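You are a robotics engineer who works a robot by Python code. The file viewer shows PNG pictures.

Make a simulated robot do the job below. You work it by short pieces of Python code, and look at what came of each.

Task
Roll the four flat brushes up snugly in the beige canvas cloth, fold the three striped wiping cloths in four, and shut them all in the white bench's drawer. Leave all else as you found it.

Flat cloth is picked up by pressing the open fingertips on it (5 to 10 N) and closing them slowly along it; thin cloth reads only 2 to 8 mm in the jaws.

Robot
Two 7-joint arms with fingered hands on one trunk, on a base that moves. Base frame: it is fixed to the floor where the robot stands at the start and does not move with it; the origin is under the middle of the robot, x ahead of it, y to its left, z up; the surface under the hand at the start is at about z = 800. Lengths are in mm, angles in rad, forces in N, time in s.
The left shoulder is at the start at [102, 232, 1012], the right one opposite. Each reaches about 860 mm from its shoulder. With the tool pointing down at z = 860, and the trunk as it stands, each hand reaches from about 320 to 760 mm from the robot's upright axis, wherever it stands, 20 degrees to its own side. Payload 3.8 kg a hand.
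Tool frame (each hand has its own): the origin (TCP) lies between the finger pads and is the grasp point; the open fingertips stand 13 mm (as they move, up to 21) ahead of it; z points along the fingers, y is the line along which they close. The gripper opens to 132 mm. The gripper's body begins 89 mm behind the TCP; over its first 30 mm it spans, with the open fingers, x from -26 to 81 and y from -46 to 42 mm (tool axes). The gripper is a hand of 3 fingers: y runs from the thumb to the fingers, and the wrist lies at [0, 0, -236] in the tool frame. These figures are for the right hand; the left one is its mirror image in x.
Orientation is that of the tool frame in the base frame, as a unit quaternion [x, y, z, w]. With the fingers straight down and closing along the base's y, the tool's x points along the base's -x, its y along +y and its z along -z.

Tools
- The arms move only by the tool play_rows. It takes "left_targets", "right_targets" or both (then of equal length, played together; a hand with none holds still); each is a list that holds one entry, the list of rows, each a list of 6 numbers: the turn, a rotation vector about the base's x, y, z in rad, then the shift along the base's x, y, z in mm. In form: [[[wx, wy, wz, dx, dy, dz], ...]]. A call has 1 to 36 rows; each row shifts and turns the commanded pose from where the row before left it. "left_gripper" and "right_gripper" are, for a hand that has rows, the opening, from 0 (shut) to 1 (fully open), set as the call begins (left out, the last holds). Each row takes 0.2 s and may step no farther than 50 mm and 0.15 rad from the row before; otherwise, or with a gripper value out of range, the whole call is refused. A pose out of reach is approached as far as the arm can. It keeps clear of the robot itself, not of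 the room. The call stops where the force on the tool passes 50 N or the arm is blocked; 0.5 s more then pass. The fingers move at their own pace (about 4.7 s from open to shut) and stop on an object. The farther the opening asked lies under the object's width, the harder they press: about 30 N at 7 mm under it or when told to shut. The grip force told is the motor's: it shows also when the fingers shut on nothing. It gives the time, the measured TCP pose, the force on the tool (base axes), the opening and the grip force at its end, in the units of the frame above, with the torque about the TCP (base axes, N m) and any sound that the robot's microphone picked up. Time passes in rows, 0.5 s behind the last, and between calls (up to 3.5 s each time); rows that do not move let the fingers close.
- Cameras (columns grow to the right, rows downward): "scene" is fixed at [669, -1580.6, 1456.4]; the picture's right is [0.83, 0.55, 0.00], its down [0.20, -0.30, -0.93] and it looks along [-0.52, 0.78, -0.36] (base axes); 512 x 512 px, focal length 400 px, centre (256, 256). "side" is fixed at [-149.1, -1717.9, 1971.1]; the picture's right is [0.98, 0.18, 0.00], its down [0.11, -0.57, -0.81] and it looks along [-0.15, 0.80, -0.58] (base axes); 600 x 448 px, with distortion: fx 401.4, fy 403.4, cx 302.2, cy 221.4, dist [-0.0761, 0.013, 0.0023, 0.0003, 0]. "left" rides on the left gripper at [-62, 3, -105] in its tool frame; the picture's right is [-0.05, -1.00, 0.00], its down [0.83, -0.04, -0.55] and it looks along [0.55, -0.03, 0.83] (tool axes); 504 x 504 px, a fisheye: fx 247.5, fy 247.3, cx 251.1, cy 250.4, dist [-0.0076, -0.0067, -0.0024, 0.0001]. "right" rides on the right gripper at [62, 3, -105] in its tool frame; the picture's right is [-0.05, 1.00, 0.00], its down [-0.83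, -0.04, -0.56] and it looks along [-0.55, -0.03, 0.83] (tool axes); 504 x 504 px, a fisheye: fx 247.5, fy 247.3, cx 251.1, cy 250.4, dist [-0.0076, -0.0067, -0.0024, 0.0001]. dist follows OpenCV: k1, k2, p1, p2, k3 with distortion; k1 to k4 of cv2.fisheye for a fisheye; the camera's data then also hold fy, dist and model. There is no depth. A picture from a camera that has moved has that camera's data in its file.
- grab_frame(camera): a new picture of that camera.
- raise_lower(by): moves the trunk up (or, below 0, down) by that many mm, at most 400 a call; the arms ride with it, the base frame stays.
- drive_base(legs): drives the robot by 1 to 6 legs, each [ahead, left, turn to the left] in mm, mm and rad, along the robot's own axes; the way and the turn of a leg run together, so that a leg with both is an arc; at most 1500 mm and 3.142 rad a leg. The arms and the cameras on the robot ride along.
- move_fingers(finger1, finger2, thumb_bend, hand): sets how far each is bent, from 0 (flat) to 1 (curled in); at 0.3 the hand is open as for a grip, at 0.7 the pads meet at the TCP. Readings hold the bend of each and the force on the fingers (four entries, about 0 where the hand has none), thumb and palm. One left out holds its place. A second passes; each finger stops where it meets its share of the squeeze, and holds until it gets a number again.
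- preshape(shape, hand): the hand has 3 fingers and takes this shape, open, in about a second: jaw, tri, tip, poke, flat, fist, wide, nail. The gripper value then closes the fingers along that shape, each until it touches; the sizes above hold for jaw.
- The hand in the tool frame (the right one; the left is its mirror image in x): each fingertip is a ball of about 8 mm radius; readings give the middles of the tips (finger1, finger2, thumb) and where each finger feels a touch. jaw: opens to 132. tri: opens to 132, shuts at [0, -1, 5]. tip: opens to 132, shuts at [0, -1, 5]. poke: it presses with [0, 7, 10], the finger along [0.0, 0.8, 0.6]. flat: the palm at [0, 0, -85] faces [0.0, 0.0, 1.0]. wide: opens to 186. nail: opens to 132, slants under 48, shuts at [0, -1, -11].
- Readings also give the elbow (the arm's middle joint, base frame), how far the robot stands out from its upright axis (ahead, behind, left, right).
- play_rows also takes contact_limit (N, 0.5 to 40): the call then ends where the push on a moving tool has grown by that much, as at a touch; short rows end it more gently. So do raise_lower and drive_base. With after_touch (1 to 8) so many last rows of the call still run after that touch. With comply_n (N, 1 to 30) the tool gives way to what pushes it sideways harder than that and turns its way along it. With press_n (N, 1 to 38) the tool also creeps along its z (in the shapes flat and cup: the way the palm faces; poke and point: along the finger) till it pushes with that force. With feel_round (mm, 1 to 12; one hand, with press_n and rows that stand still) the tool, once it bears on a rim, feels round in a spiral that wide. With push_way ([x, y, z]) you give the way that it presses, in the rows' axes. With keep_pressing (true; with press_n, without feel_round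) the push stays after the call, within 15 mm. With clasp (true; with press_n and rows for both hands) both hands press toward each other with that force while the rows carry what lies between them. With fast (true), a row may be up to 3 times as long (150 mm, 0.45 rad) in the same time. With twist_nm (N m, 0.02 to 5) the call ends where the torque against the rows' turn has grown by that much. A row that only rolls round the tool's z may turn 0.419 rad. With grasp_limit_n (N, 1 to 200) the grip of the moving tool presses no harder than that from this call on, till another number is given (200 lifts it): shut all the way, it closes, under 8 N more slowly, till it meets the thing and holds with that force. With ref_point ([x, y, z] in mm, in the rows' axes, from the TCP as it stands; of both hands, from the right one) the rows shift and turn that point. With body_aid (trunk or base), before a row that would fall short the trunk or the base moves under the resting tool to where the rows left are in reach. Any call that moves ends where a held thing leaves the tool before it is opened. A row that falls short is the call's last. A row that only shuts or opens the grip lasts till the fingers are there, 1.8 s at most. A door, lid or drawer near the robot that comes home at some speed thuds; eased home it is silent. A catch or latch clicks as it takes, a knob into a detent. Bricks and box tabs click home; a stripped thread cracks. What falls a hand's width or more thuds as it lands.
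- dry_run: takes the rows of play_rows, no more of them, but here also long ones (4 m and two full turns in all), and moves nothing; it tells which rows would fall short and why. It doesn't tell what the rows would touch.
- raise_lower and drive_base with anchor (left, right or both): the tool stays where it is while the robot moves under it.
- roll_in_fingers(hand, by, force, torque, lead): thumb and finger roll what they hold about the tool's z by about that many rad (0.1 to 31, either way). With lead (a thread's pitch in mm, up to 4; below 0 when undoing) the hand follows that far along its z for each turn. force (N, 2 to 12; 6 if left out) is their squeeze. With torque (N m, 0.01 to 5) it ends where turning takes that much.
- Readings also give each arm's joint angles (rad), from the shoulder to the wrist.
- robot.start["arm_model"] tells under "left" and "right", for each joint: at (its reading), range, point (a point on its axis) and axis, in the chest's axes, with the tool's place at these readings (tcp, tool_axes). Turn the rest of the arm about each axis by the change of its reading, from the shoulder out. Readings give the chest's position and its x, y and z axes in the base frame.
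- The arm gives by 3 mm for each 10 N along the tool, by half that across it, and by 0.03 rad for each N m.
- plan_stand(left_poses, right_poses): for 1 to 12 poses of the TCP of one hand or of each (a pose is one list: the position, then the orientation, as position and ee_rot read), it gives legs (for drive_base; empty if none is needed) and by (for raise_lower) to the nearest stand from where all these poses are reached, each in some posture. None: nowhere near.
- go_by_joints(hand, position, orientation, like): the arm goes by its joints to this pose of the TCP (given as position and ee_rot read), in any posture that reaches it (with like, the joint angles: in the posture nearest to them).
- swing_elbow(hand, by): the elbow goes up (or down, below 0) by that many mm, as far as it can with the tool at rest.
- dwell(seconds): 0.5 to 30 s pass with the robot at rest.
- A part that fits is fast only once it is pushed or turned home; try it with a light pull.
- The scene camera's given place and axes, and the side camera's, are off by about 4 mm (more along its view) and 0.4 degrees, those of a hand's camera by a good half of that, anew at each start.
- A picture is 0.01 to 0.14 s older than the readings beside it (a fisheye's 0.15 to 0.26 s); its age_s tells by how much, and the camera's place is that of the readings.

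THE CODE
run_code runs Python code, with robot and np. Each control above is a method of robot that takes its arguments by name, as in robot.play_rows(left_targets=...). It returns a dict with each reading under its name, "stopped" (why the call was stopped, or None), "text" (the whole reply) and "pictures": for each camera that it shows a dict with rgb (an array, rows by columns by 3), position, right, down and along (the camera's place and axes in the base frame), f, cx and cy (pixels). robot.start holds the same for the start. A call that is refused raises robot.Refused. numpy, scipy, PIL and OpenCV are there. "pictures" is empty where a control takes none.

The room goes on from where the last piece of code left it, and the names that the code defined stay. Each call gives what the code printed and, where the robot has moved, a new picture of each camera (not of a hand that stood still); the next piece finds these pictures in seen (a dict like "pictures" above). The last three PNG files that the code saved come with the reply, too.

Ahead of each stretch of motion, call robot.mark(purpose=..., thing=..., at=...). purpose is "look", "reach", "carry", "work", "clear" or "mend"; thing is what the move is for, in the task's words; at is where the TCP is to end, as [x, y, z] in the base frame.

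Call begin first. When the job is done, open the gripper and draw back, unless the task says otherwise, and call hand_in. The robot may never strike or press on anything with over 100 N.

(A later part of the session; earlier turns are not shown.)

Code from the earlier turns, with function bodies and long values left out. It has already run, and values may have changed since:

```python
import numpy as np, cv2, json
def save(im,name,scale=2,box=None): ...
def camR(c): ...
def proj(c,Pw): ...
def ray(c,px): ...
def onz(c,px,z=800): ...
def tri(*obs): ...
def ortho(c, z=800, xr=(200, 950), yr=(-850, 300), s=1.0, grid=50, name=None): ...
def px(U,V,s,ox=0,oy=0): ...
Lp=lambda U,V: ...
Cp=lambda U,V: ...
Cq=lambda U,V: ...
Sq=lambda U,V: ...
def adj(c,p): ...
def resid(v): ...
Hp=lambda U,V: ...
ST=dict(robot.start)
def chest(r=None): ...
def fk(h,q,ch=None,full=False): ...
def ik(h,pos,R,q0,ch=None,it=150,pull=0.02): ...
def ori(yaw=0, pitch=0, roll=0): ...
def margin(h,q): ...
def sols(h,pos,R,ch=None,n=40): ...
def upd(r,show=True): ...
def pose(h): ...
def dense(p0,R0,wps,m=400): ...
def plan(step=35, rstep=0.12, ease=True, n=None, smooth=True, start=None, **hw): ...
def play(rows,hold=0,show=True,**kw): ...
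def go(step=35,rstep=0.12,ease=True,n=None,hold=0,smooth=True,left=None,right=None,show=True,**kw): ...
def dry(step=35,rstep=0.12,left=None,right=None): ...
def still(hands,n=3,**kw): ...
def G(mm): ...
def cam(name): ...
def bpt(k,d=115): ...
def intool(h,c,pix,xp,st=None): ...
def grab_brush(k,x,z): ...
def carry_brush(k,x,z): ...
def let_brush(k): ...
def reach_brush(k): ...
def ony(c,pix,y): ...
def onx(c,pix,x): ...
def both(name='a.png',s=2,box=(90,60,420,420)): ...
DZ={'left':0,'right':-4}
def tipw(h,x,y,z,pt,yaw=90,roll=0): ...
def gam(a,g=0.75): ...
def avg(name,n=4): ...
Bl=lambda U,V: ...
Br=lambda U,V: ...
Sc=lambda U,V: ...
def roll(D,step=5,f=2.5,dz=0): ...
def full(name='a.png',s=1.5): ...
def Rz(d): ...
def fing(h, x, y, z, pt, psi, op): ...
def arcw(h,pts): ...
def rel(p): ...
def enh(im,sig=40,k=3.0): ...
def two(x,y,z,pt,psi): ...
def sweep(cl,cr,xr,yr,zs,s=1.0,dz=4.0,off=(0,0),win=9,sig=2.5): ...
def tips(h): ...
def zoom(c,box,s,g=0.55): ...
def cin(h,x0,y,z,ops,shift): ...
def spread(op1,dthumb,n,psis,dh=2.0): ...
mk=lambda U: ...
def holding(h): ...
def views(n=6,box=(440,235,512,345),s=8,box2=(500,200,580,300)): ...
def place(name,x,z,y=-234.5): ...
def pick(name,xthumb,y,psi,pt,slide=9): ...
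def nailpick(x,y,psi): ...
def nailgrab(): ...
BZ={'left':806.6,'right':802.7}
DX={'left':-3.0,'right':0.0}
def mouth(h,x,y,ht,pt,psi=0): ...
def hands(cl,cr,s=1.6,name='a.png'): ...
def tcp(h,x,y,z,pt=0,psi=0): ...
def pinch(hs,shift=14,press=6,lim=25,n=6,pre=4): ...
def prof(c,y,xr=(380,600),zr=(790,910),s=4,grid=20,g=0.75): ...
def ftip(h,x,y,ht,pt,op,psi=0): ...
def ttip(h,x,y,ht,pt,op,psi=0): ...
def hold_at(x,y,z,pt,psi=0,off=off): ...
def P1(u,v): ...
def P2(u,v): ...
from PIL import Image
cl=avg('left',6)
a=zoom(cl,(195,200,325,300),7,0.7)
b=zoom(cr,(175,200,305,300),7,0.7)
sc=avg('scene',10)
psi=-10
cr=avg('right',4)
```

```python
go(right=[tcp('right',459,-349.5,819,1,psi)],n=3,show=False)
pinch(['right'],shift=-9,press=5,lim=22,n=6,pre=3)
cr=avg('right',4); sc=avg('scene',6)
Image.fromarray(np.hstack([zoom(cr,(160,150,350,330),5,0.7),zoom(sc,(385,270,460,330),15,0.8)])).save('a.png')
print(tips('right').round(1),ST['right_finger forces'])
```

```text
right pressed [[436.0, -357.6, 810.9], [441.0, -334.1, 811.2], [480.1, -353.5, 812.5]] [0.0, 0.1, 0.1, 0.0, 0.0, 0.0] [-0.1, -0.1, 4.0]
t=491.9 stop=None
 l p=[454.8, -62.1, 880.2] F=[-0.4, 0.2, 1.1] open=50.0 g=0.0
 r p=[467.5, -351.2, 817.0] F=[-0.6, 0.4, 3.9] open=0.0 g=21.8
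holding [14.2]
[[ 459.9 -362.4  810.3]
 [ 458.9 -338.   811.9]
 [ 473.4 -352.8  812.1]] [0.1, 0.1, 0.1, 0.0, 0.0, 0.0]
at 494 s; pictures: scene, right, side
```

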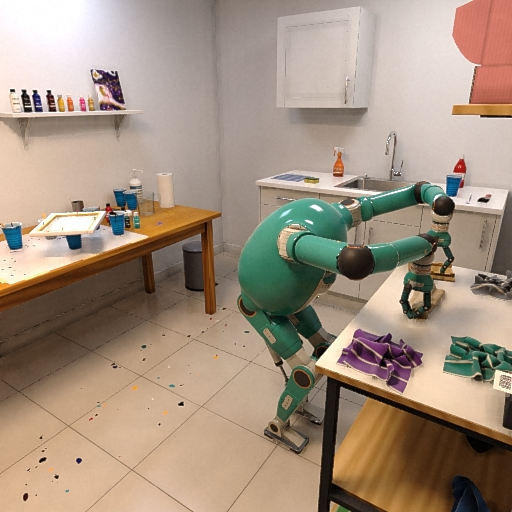

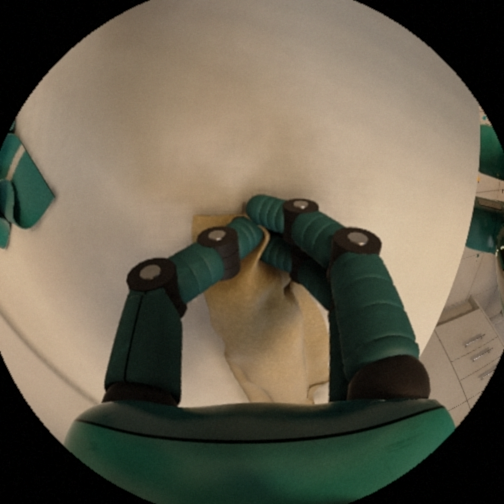

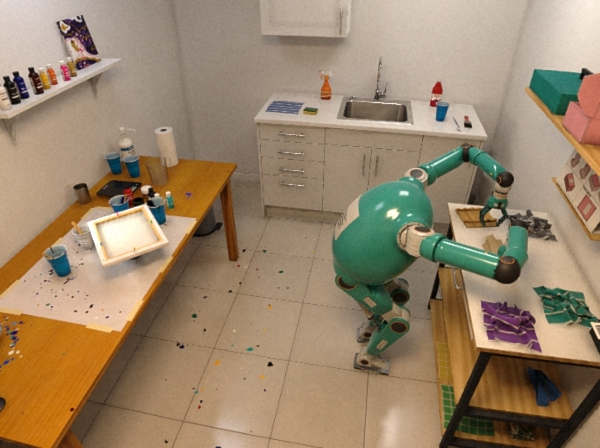

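```python
go(right=[tcp('right',476,-352,840,1,psi),tcp('right',495,-352,856,0,-5)],step=15)
print(holding('right'))
cr=avg('right',4); sc=avg('scene',6); cl=avg('left',4)
Image.fromarray(np.hstack([zoom(cr,(150,170,370,410),3.75,0.7),zoom(sc,(385,270,460,330),15,0.8)])).save('a.png')
Image.fromarray(zoom(cl,(150,200,370,420),4,0.8)).save('b.png')
```

```text
t=495.4 stop=None
 l p=[455.1, -62.2, 880.1] F=[-0.3, 0.1, 1.0] open=50.0 g=0.1
 r p=[495.8, -352.1, 854.9] F=[-0.3, 0.3, -0.6] open=0.0 g=22.1
10.6
at 496 s; pictures: scene, right, side, a.png, b.png
```

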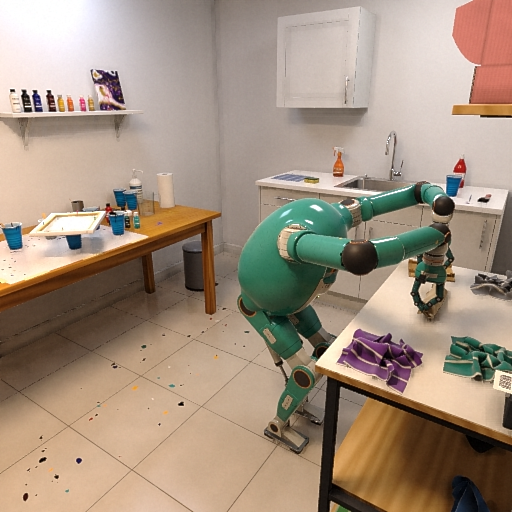

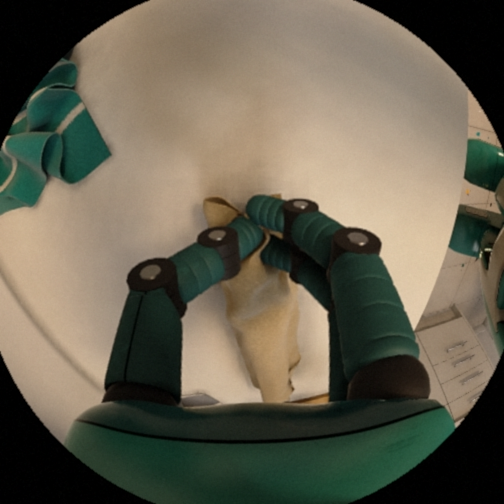

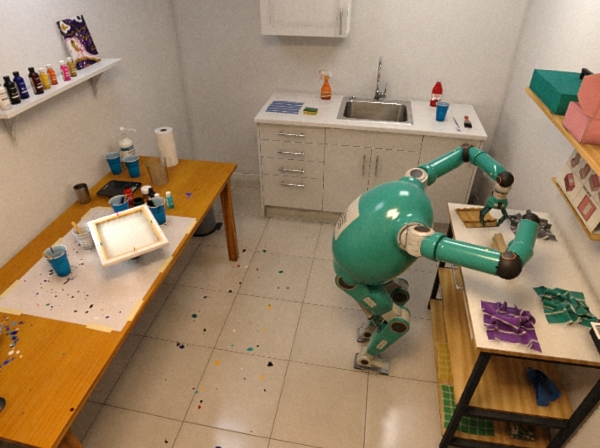

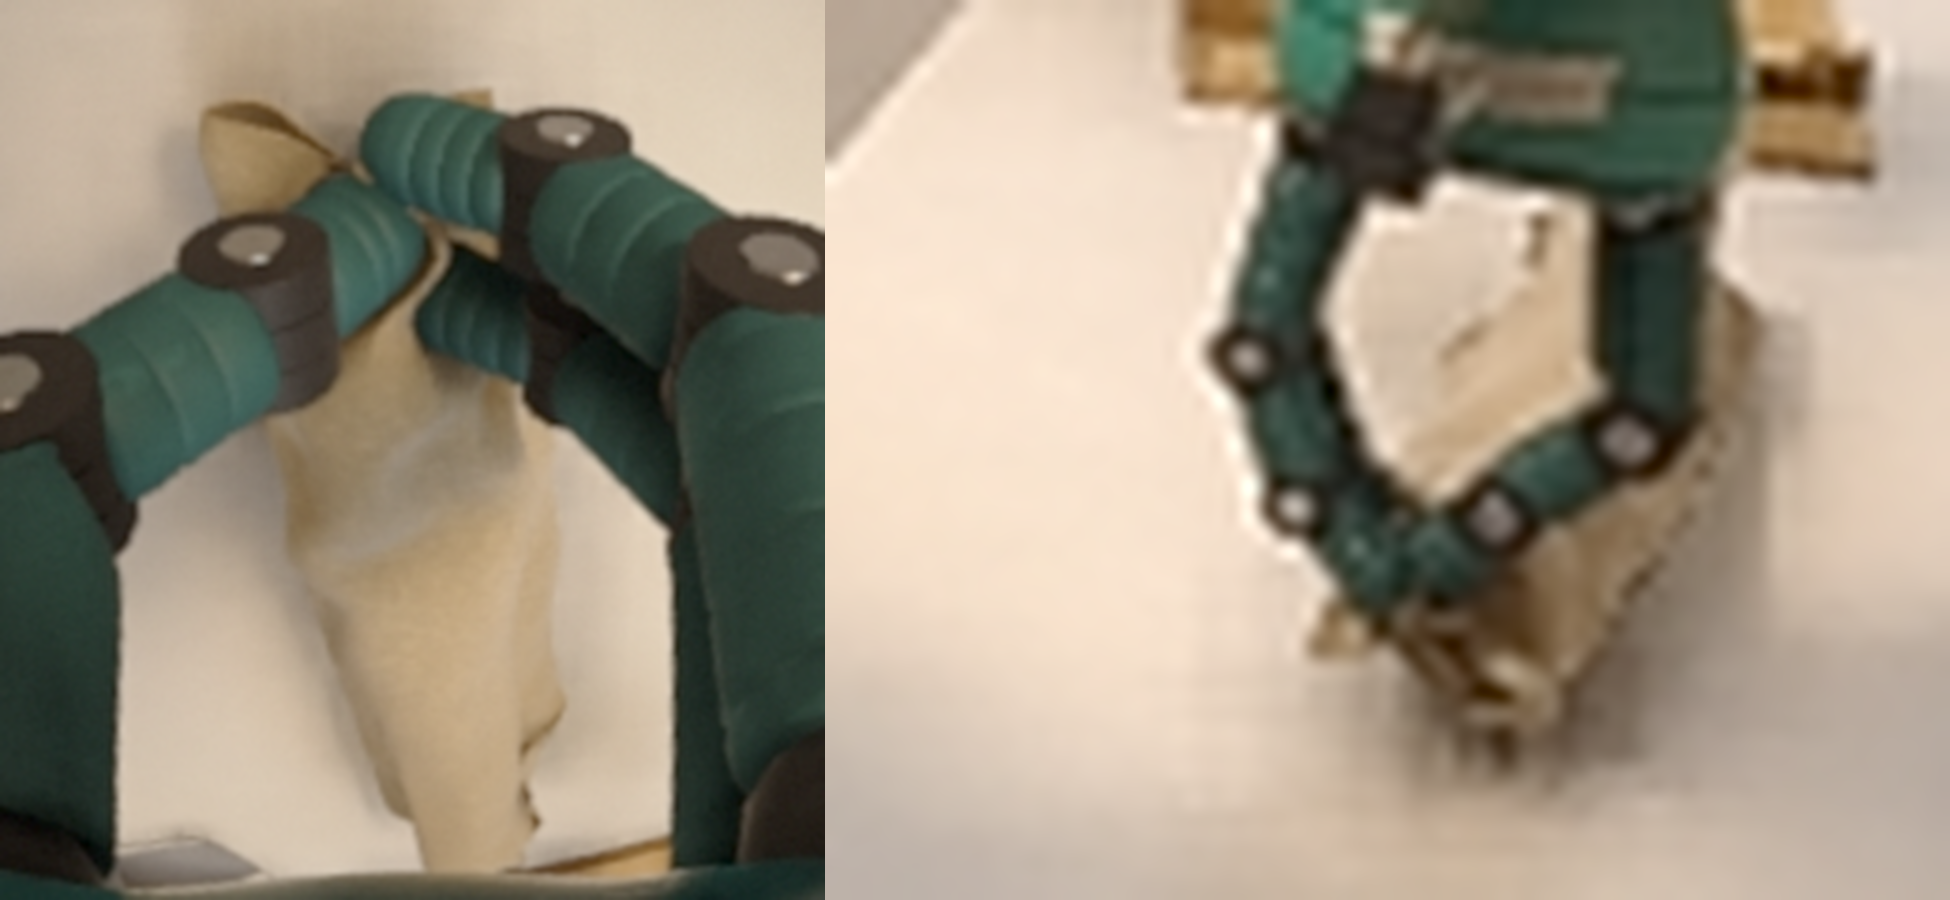

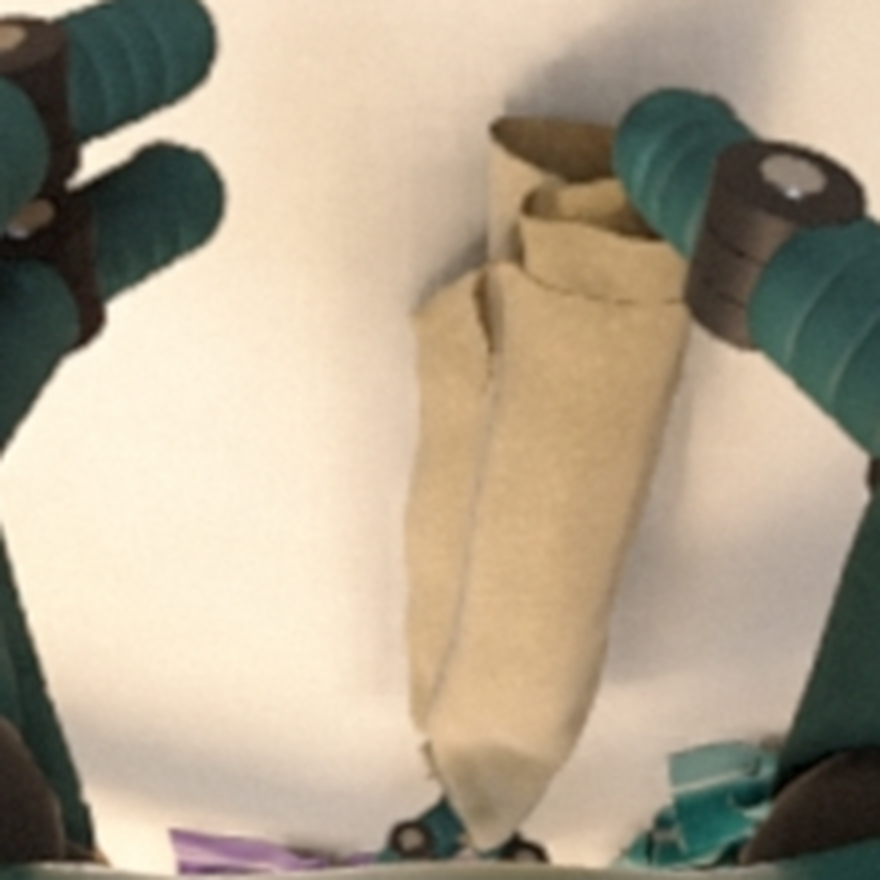

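```python
cl=avg('left',8); cr=avg('right',8); sc=avg('scene',8); sd=avg('side',8)
o2=ortho(cl,z=825,xr=(420,580),yr=(-380,-40),s=4,grid=20,name='a.png')
o1=ortho(cr,z=822,xr=(420,580),yr=(-380,-40),s=4,grid=20,name='b.png')
Image.fromarray(np.hstack([zoom(cl,(230,200,350,300),8,0.8),zoom(sd,(470,215,540,275),13.334,0.8)[:800]])).save('c.png')
print(cl['position'],cr['position'])
```

```text
[4.515e+02 6.000e-01 9.852e+02] [ 487.2 -413.4  958.9]
at 496 s; pictures: a.png, b.png, c.png
```

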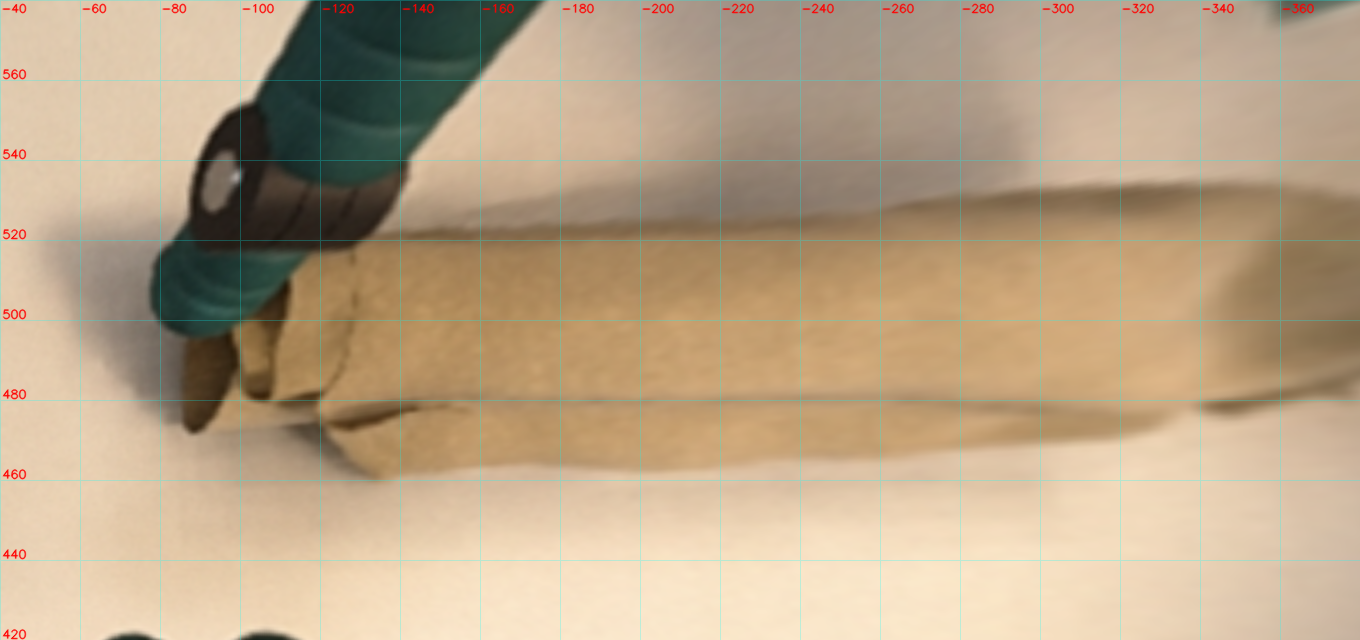

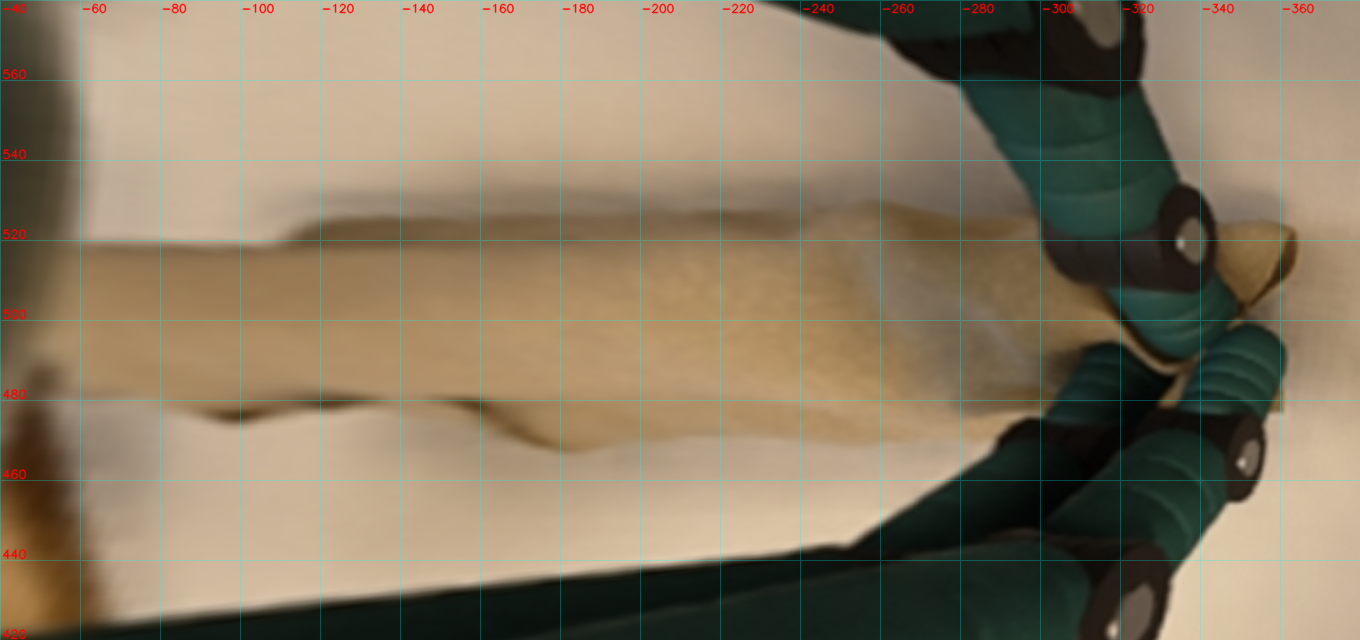

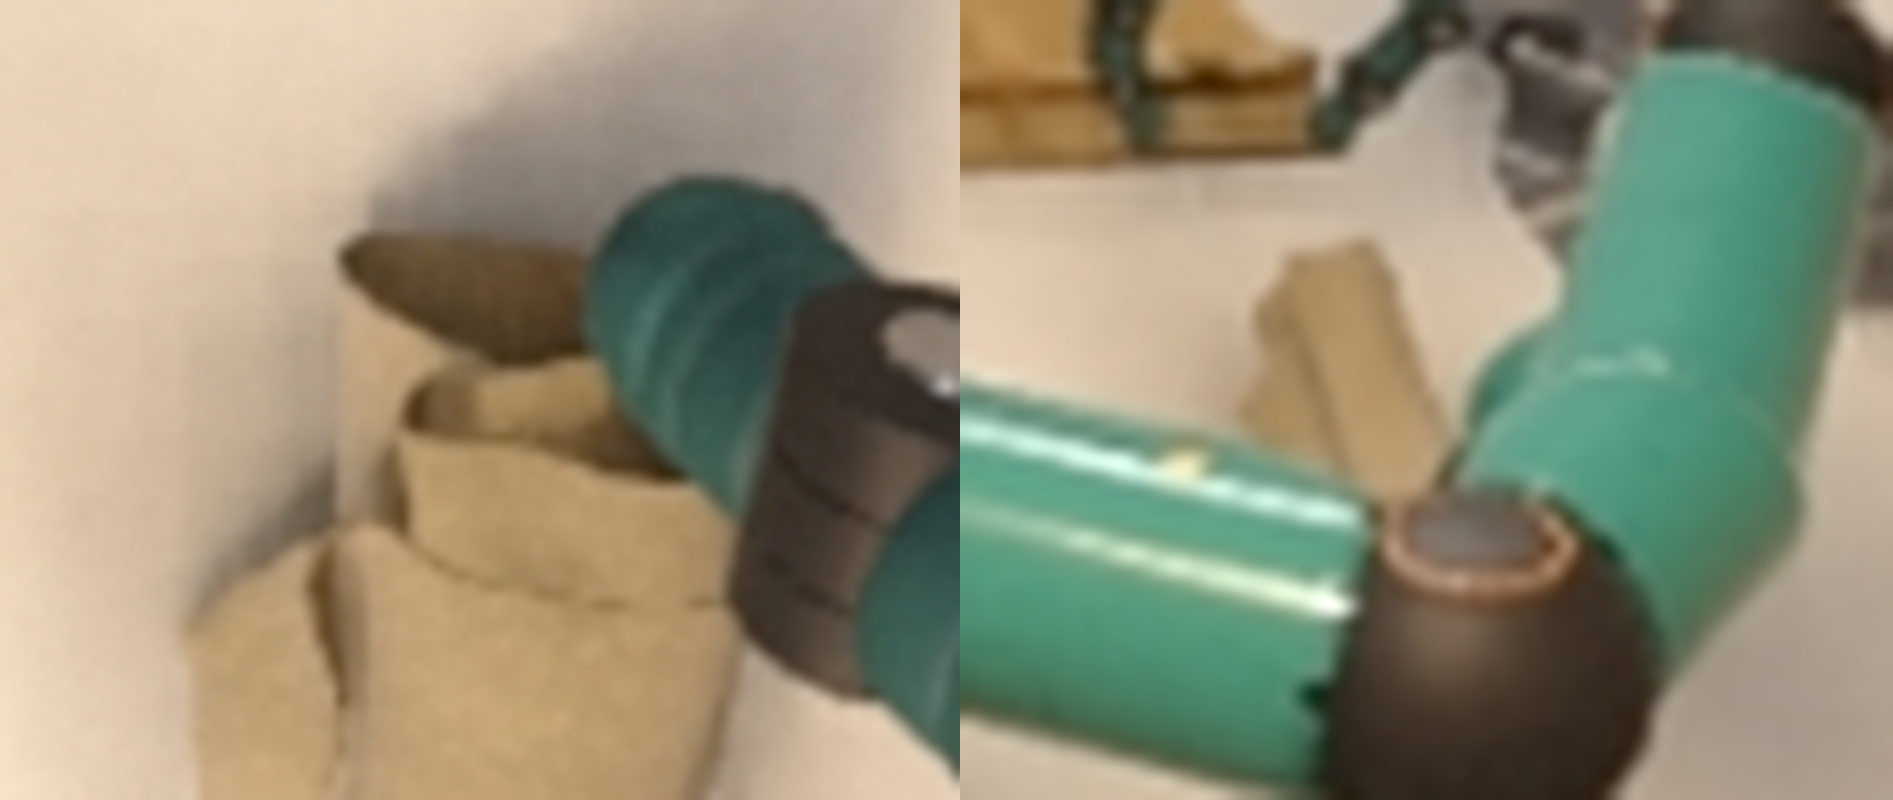

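```python
robot.mark(purpose='mend',thing='beige canvas cloth',at=[540,-352,850])
go(right=[tcp('right',520,-352,860,-10,-3),tcp('right',542,-352,848,-20,0)],left=[tcp('left',480,-75,892,0,0),tcp('left',510,-85,900,0,0)],step=12)
print(holding('right'))
cr=avg('right',4); sc=avg('scene',6); cl=avg('left',4)
Image.fromarray(np.hstack([zoom(cr,(150,170,370,410),3.75,0.7),zoom(sc,(390,270,465,330),15,0.8)])).save('a.png')
Image.fromarray(zoom(cl,(150,180,370,420),4,0.8)).save('b.png')
```

```text
t=497.6 stop=None
 l p=[510.3, -84.4, 900.0] F=[-0.6, 0.4, 0.4] open=50.0 g=0.0
 r p=[541.5, -352.1, 847.0] F=[-0.5, 0.3, -0.3] open=0.0 g=21.9
10.5
at 498 s; pictures: scene, right, left, side, a.png, b.png
```

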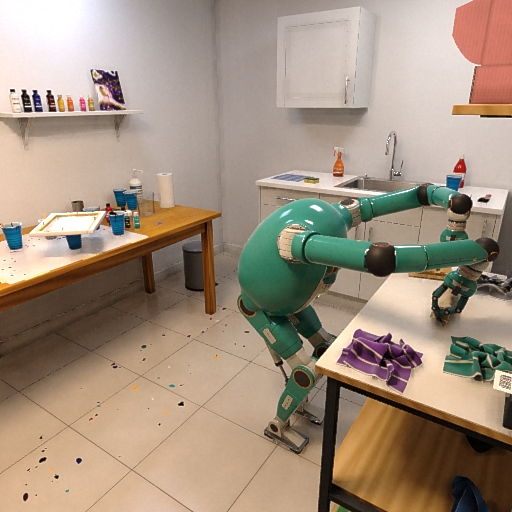

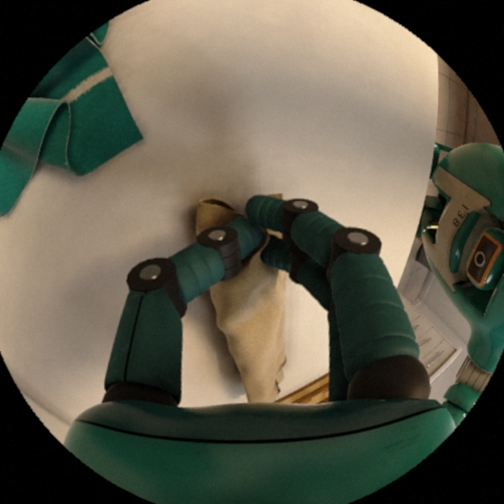

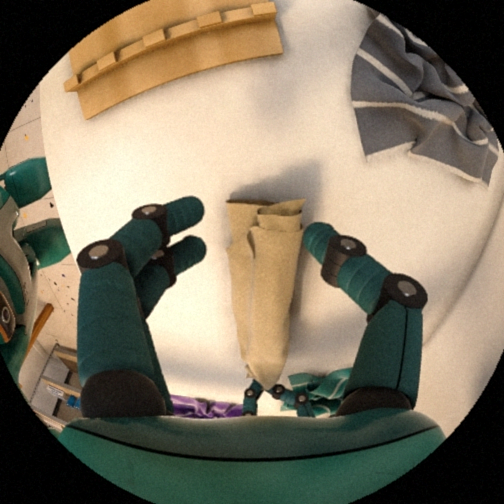

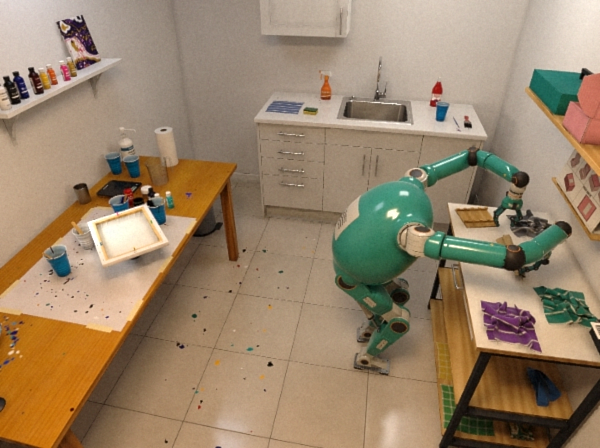

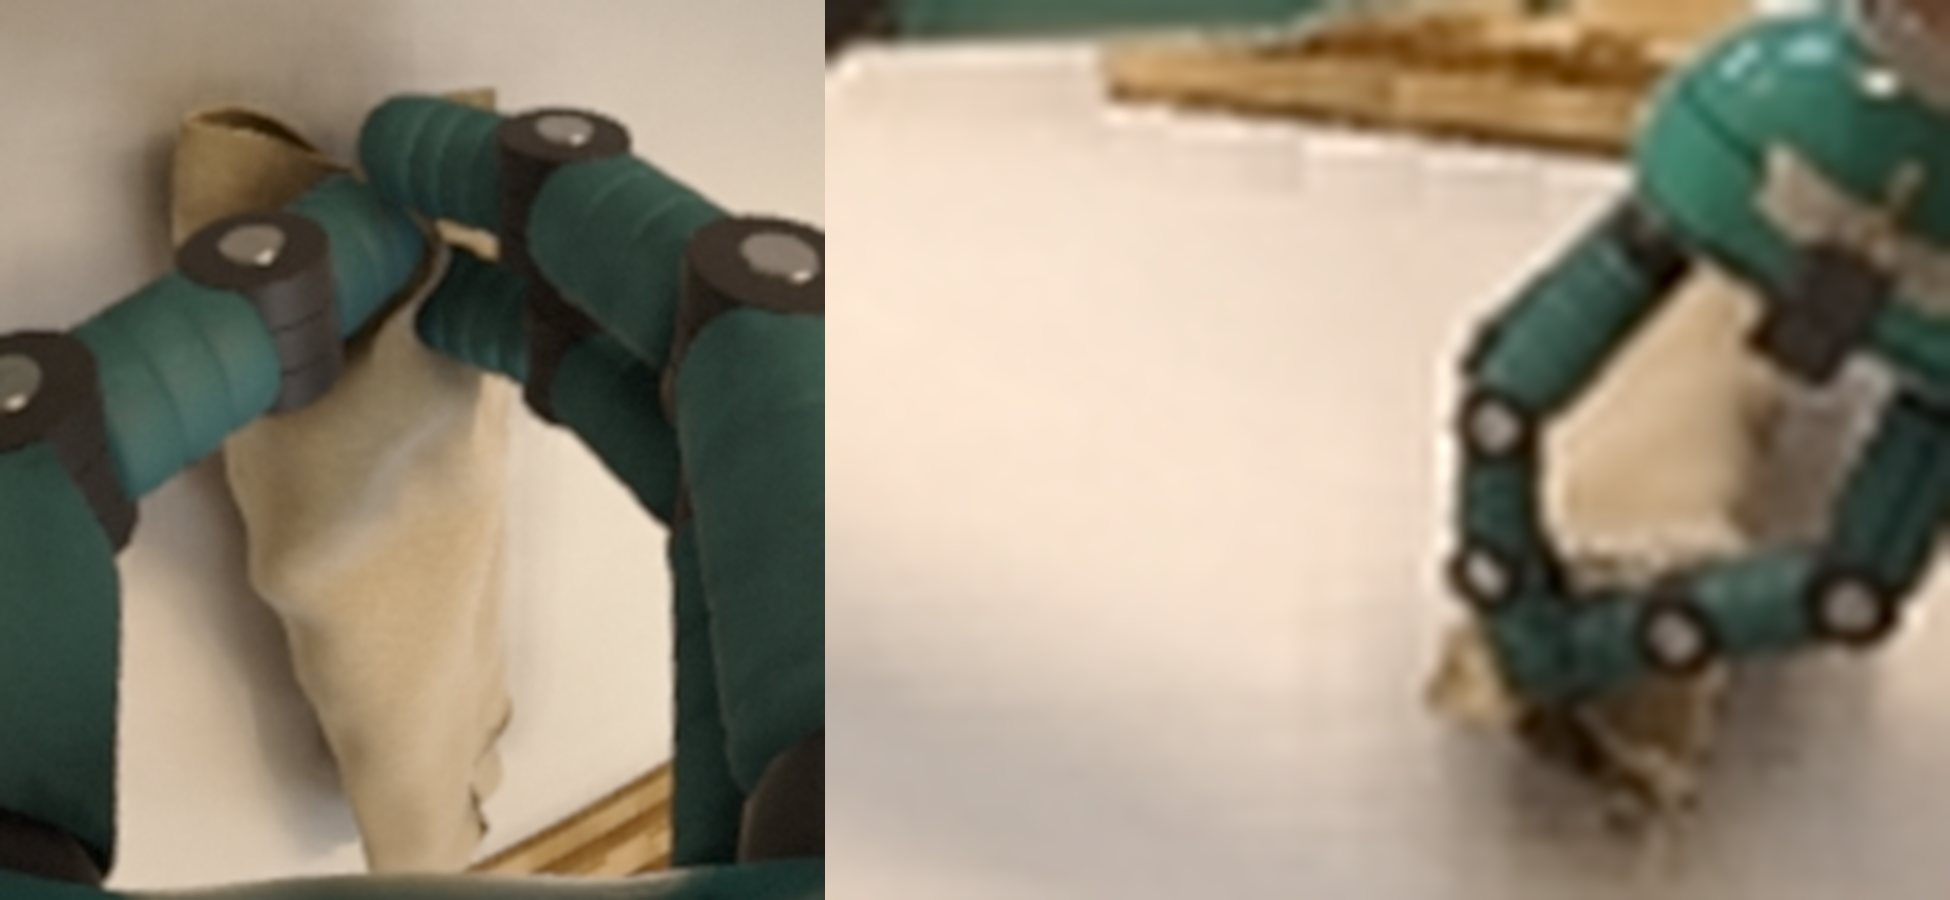

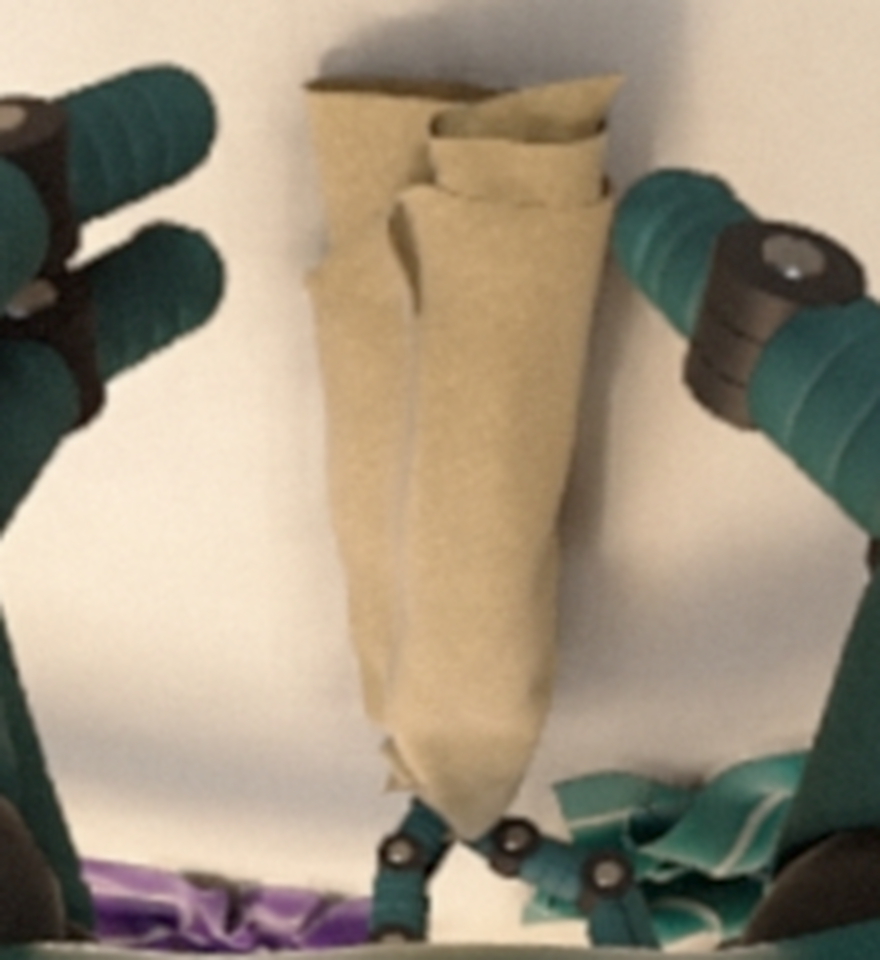

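```python
cl=avg('left',10); cr=avg('right',10); sc=avg('scene',10); sd=avg('side',10)
o2=ortho(cl,z=825,xr=(460,590),yr=(-380,-60),s=5,grid=20,name='a.png')
o1=ortho(cr,z=821,xr=(460,590),yr=(-380,-20),s=4.5,grid=20,name='b.png')
Image.fromarray(np.hstack([zoom(cl,(215,185,315,275),9,1.0),zoom(sd,(475,215,545,275),15,0.9)[:810,:1000][:810]]) if False else zoom(cl,(215,185,315,275),10,1.1)).save('c.png')
print(cl['position'].tolist() if hasattr(cl['position'],'tolist') else cl['position'],cr['position'])
am=robot.start['arm_model']
for h in ('left','right'):
    print(h,[ (round(j['at'],2),j['range']) for j in am[h]['joints']] if 'joints' in am[h] else am[h].keys())
    print([k for k in ST if k.startswith(h)])
```

```text
[506.9, -21.8, 1005.1] [ 574.1 -413.7  946.1]
left dict_keys(['at', 'range', 'point', 'axis', 'slides', 'tcp', 'tool_axes'])
['left_position', 'left_ee_rot', 'left_force', 'left_wrist_torque', 'left_opening', 'left_grasp_force', 'left_shape', 'left_bend', 'left_finger forces', 'left_fingertips', 'left_joint angles', 'left_elbow', "left joints allow a turn about the tool's z of", 'left_mean force', 'left_touch']
right dict_keys(['at', 'range', 'point', 'axis', 'slides', 'tcp', 'tool_axes'])
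['right_position', 'right_ee_rot', 'right_force', 'right_wrist_torque', 'right_opening', 'right_grasp_force', 'right_shape', 'right_bend', 'right_finger forces', 'right_fingertips', 'right_joint angles', 'right_elbow', 'right_mean force', "right joints allow a turn about the tool's z of", 'right_touch', 'right_still pressing with']
at 498 s; pictures: a.png, b.png, c.png
```

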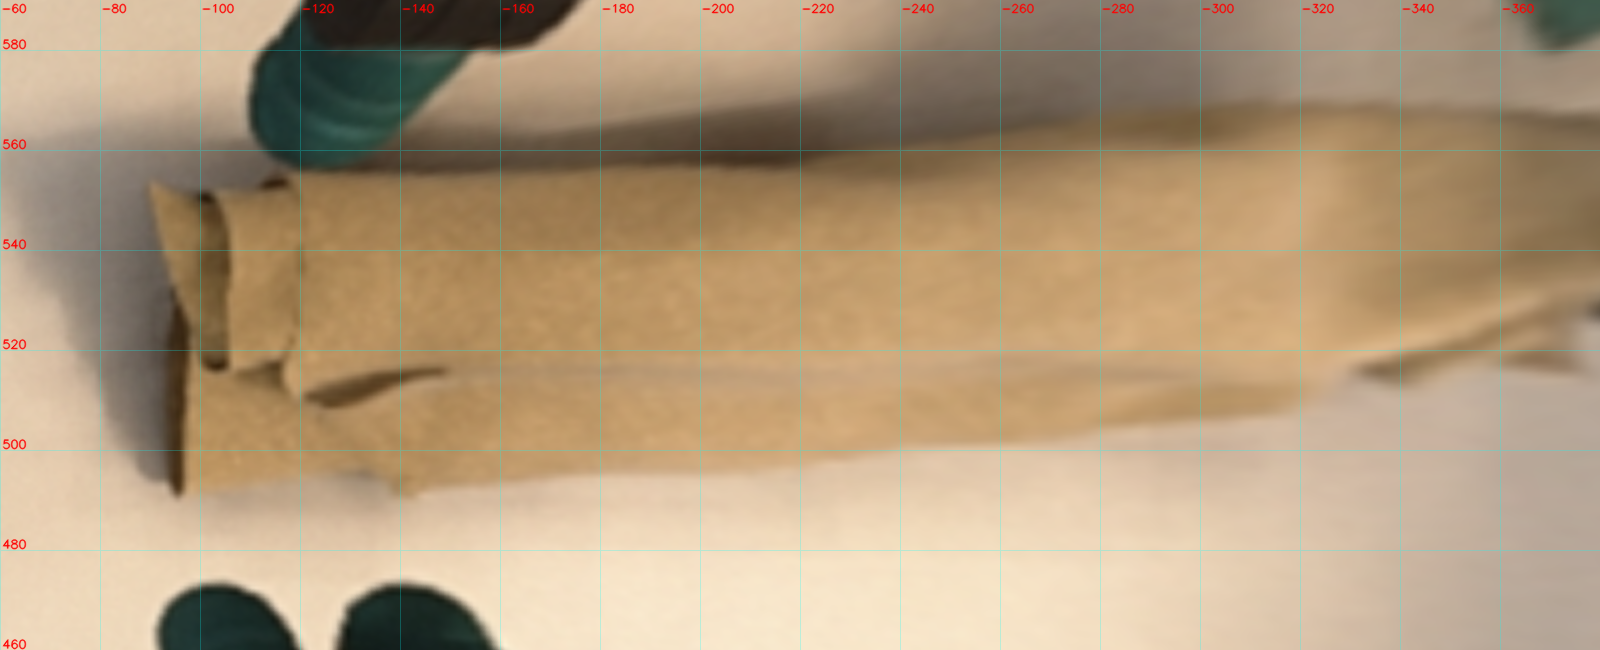

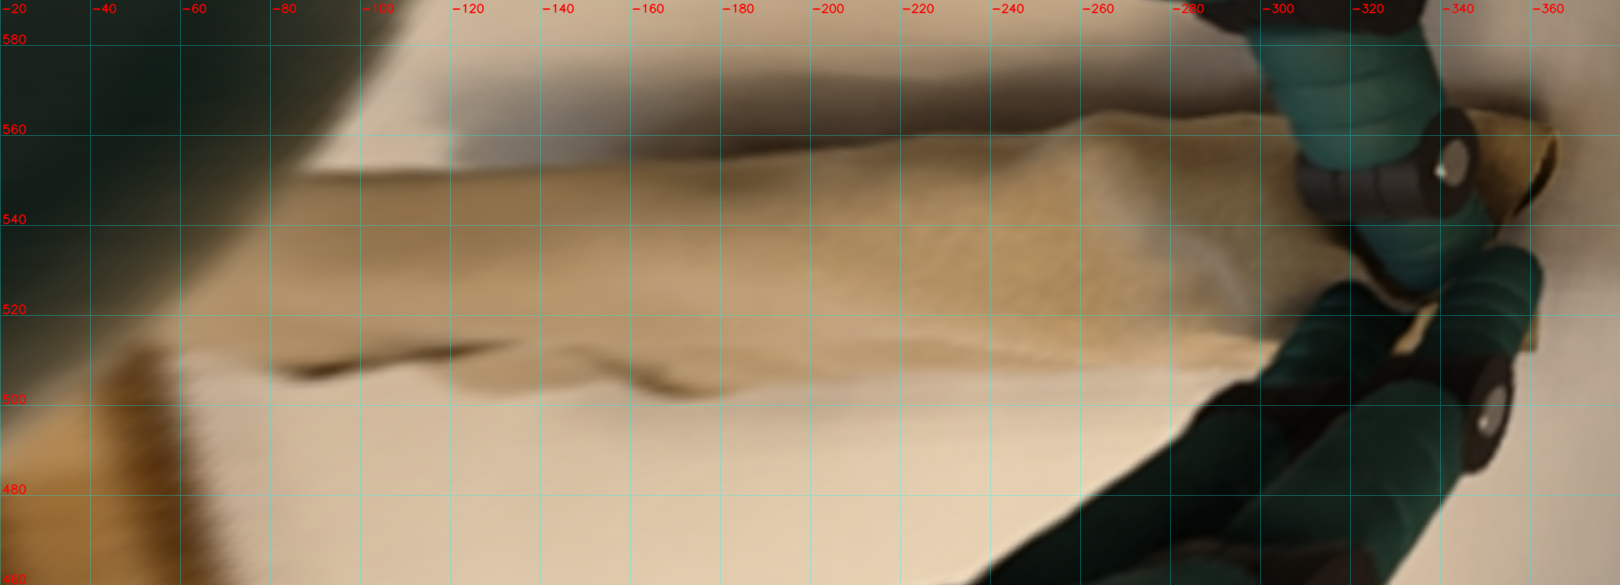

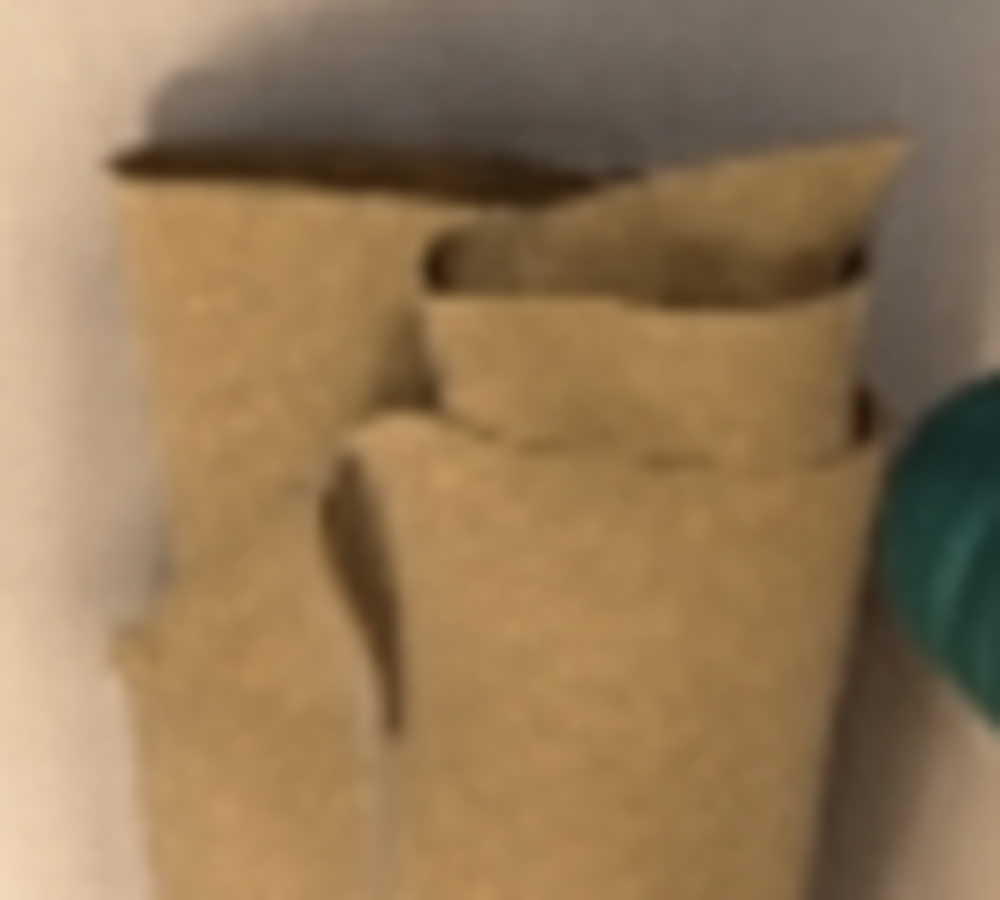

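```python
robot.mark(purpose='mend',thing='beige canvas cloth',at=[500,-112,868])
cl0=cl
go(left=[mouth('left',500,-105,58,25,0)],left_gripper=G(30),hold=2)
cl=avg('left',10)
Image.fromarray(zoom(cl,(180,180,330,330),6,1.0)).save('a.png')
print(cl['position'], am['left']['range'], ST['left_joint angles'], ST["left joints allow a turn about the tool's z of"])
```

```text
t=499.3 stop=None
 l p=[493.7, -106.1, 868.8] F=[-0.3, -0.1, 0.5] open=31.1 g=0.1
 r p=[541.7, -351.9, 847.0] F=[-0.2, 0.2, -0.1] open=0.0 g=22.3
[446.5 -42.3 962.6] [[-1.15192, 2.96706], [-0.40143, 2.56563], [-2.56563, 2.56563], [0.03491, 2.51327], [-2.86234, 2.86234], [-2.00713, 2.00713], [-3.00197, 3.00197]] [2.255, 1.182, -1.4, 2.182, -1.745, 1.457, 1.534] [4.538, -1.396]
at 499 s; pictures: scene, left, side, a.png
```

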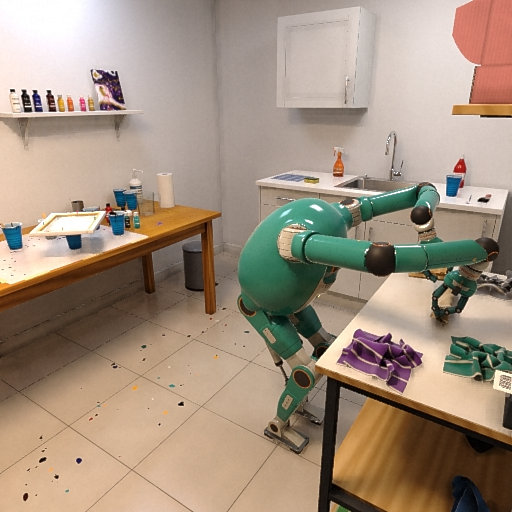

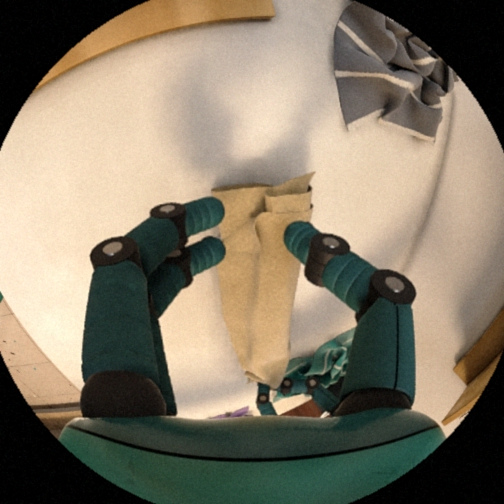

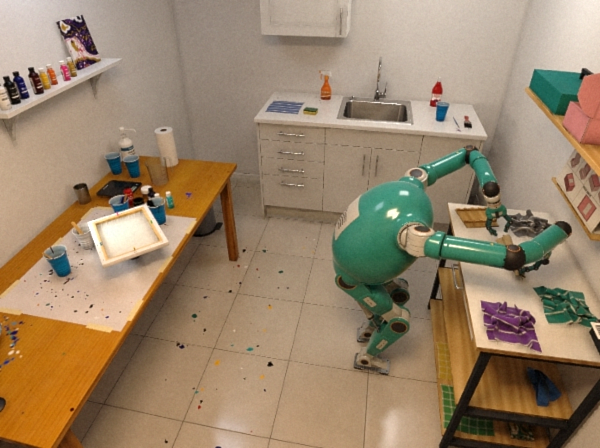

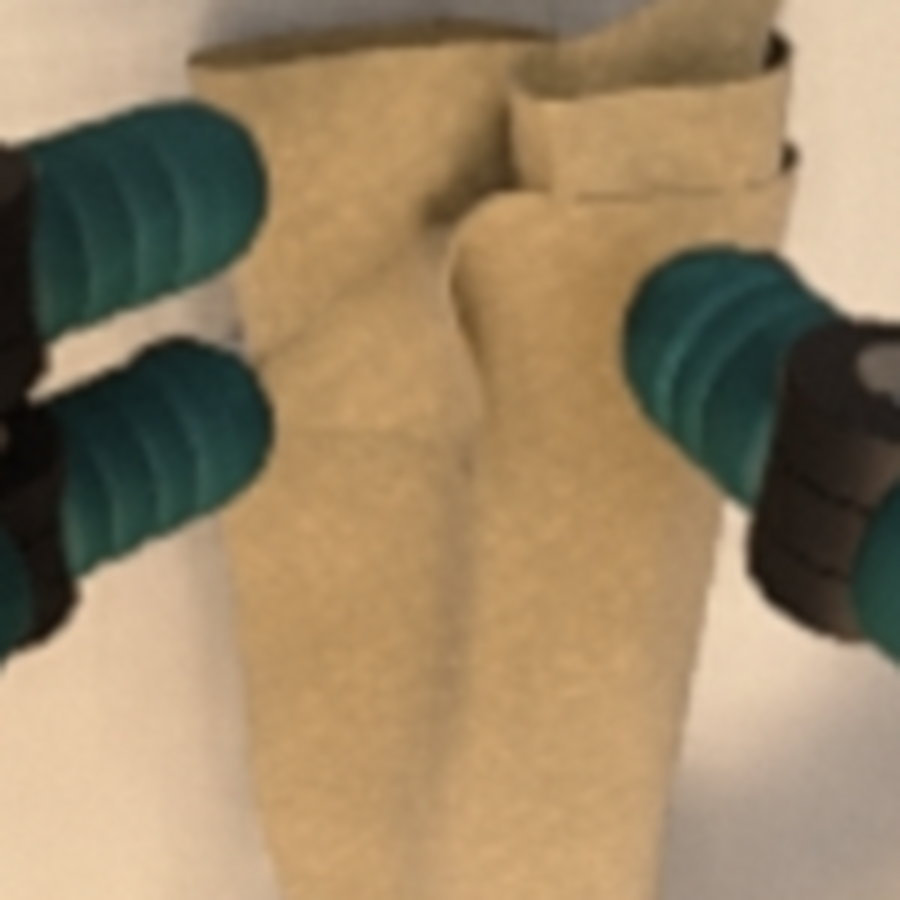

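```python
robot.mark(purpose='mend',thing='beige canvas cloth',at=[520,-365,875])
go(right=[tcp('right',535,-352,826,-10,0)],step=15,show=False)
r=still('right',4,right_gripper=G(30))
go(right=[tcp('right',533,-356,850,0,0),tcp('right',515,-365,878,15,0)],left=[mouth('left',510,-135,58,20,0),mouth('left',522,-165,56,15,0)],left_gripper=G(24),hold=1)
cl=avg('left',6); cr=avg('right',6); sc=avg('scene',6)
hands(cl,cr)
Image.fromarray(zoom(sc,(400,275,475,335),15,0.8)).save('b.png')
```

```text
t=502.2 stop=None
 l p=[493.8, -105.9, 868.9] F=[-0.3, -0.1, 1.1] open=31.3 g=0.1
 r p=[534.8, -352.3, 826.4] F=[-0.2, 0.1, 0.2] open=22.4 g=1.2
t=504.0 stop=None
 l p=[517.4, -164.9, 867.8] F=[0.1, 0.0, 0.6] open=24.1 g=0.0
 r p=[515.0, -364.4, 877.9] F=[-0.2, 0.2, 0.0] open=29.6 g=0.1
at 504 s; pictures: scene, right, left, side, a.png, b.png
```

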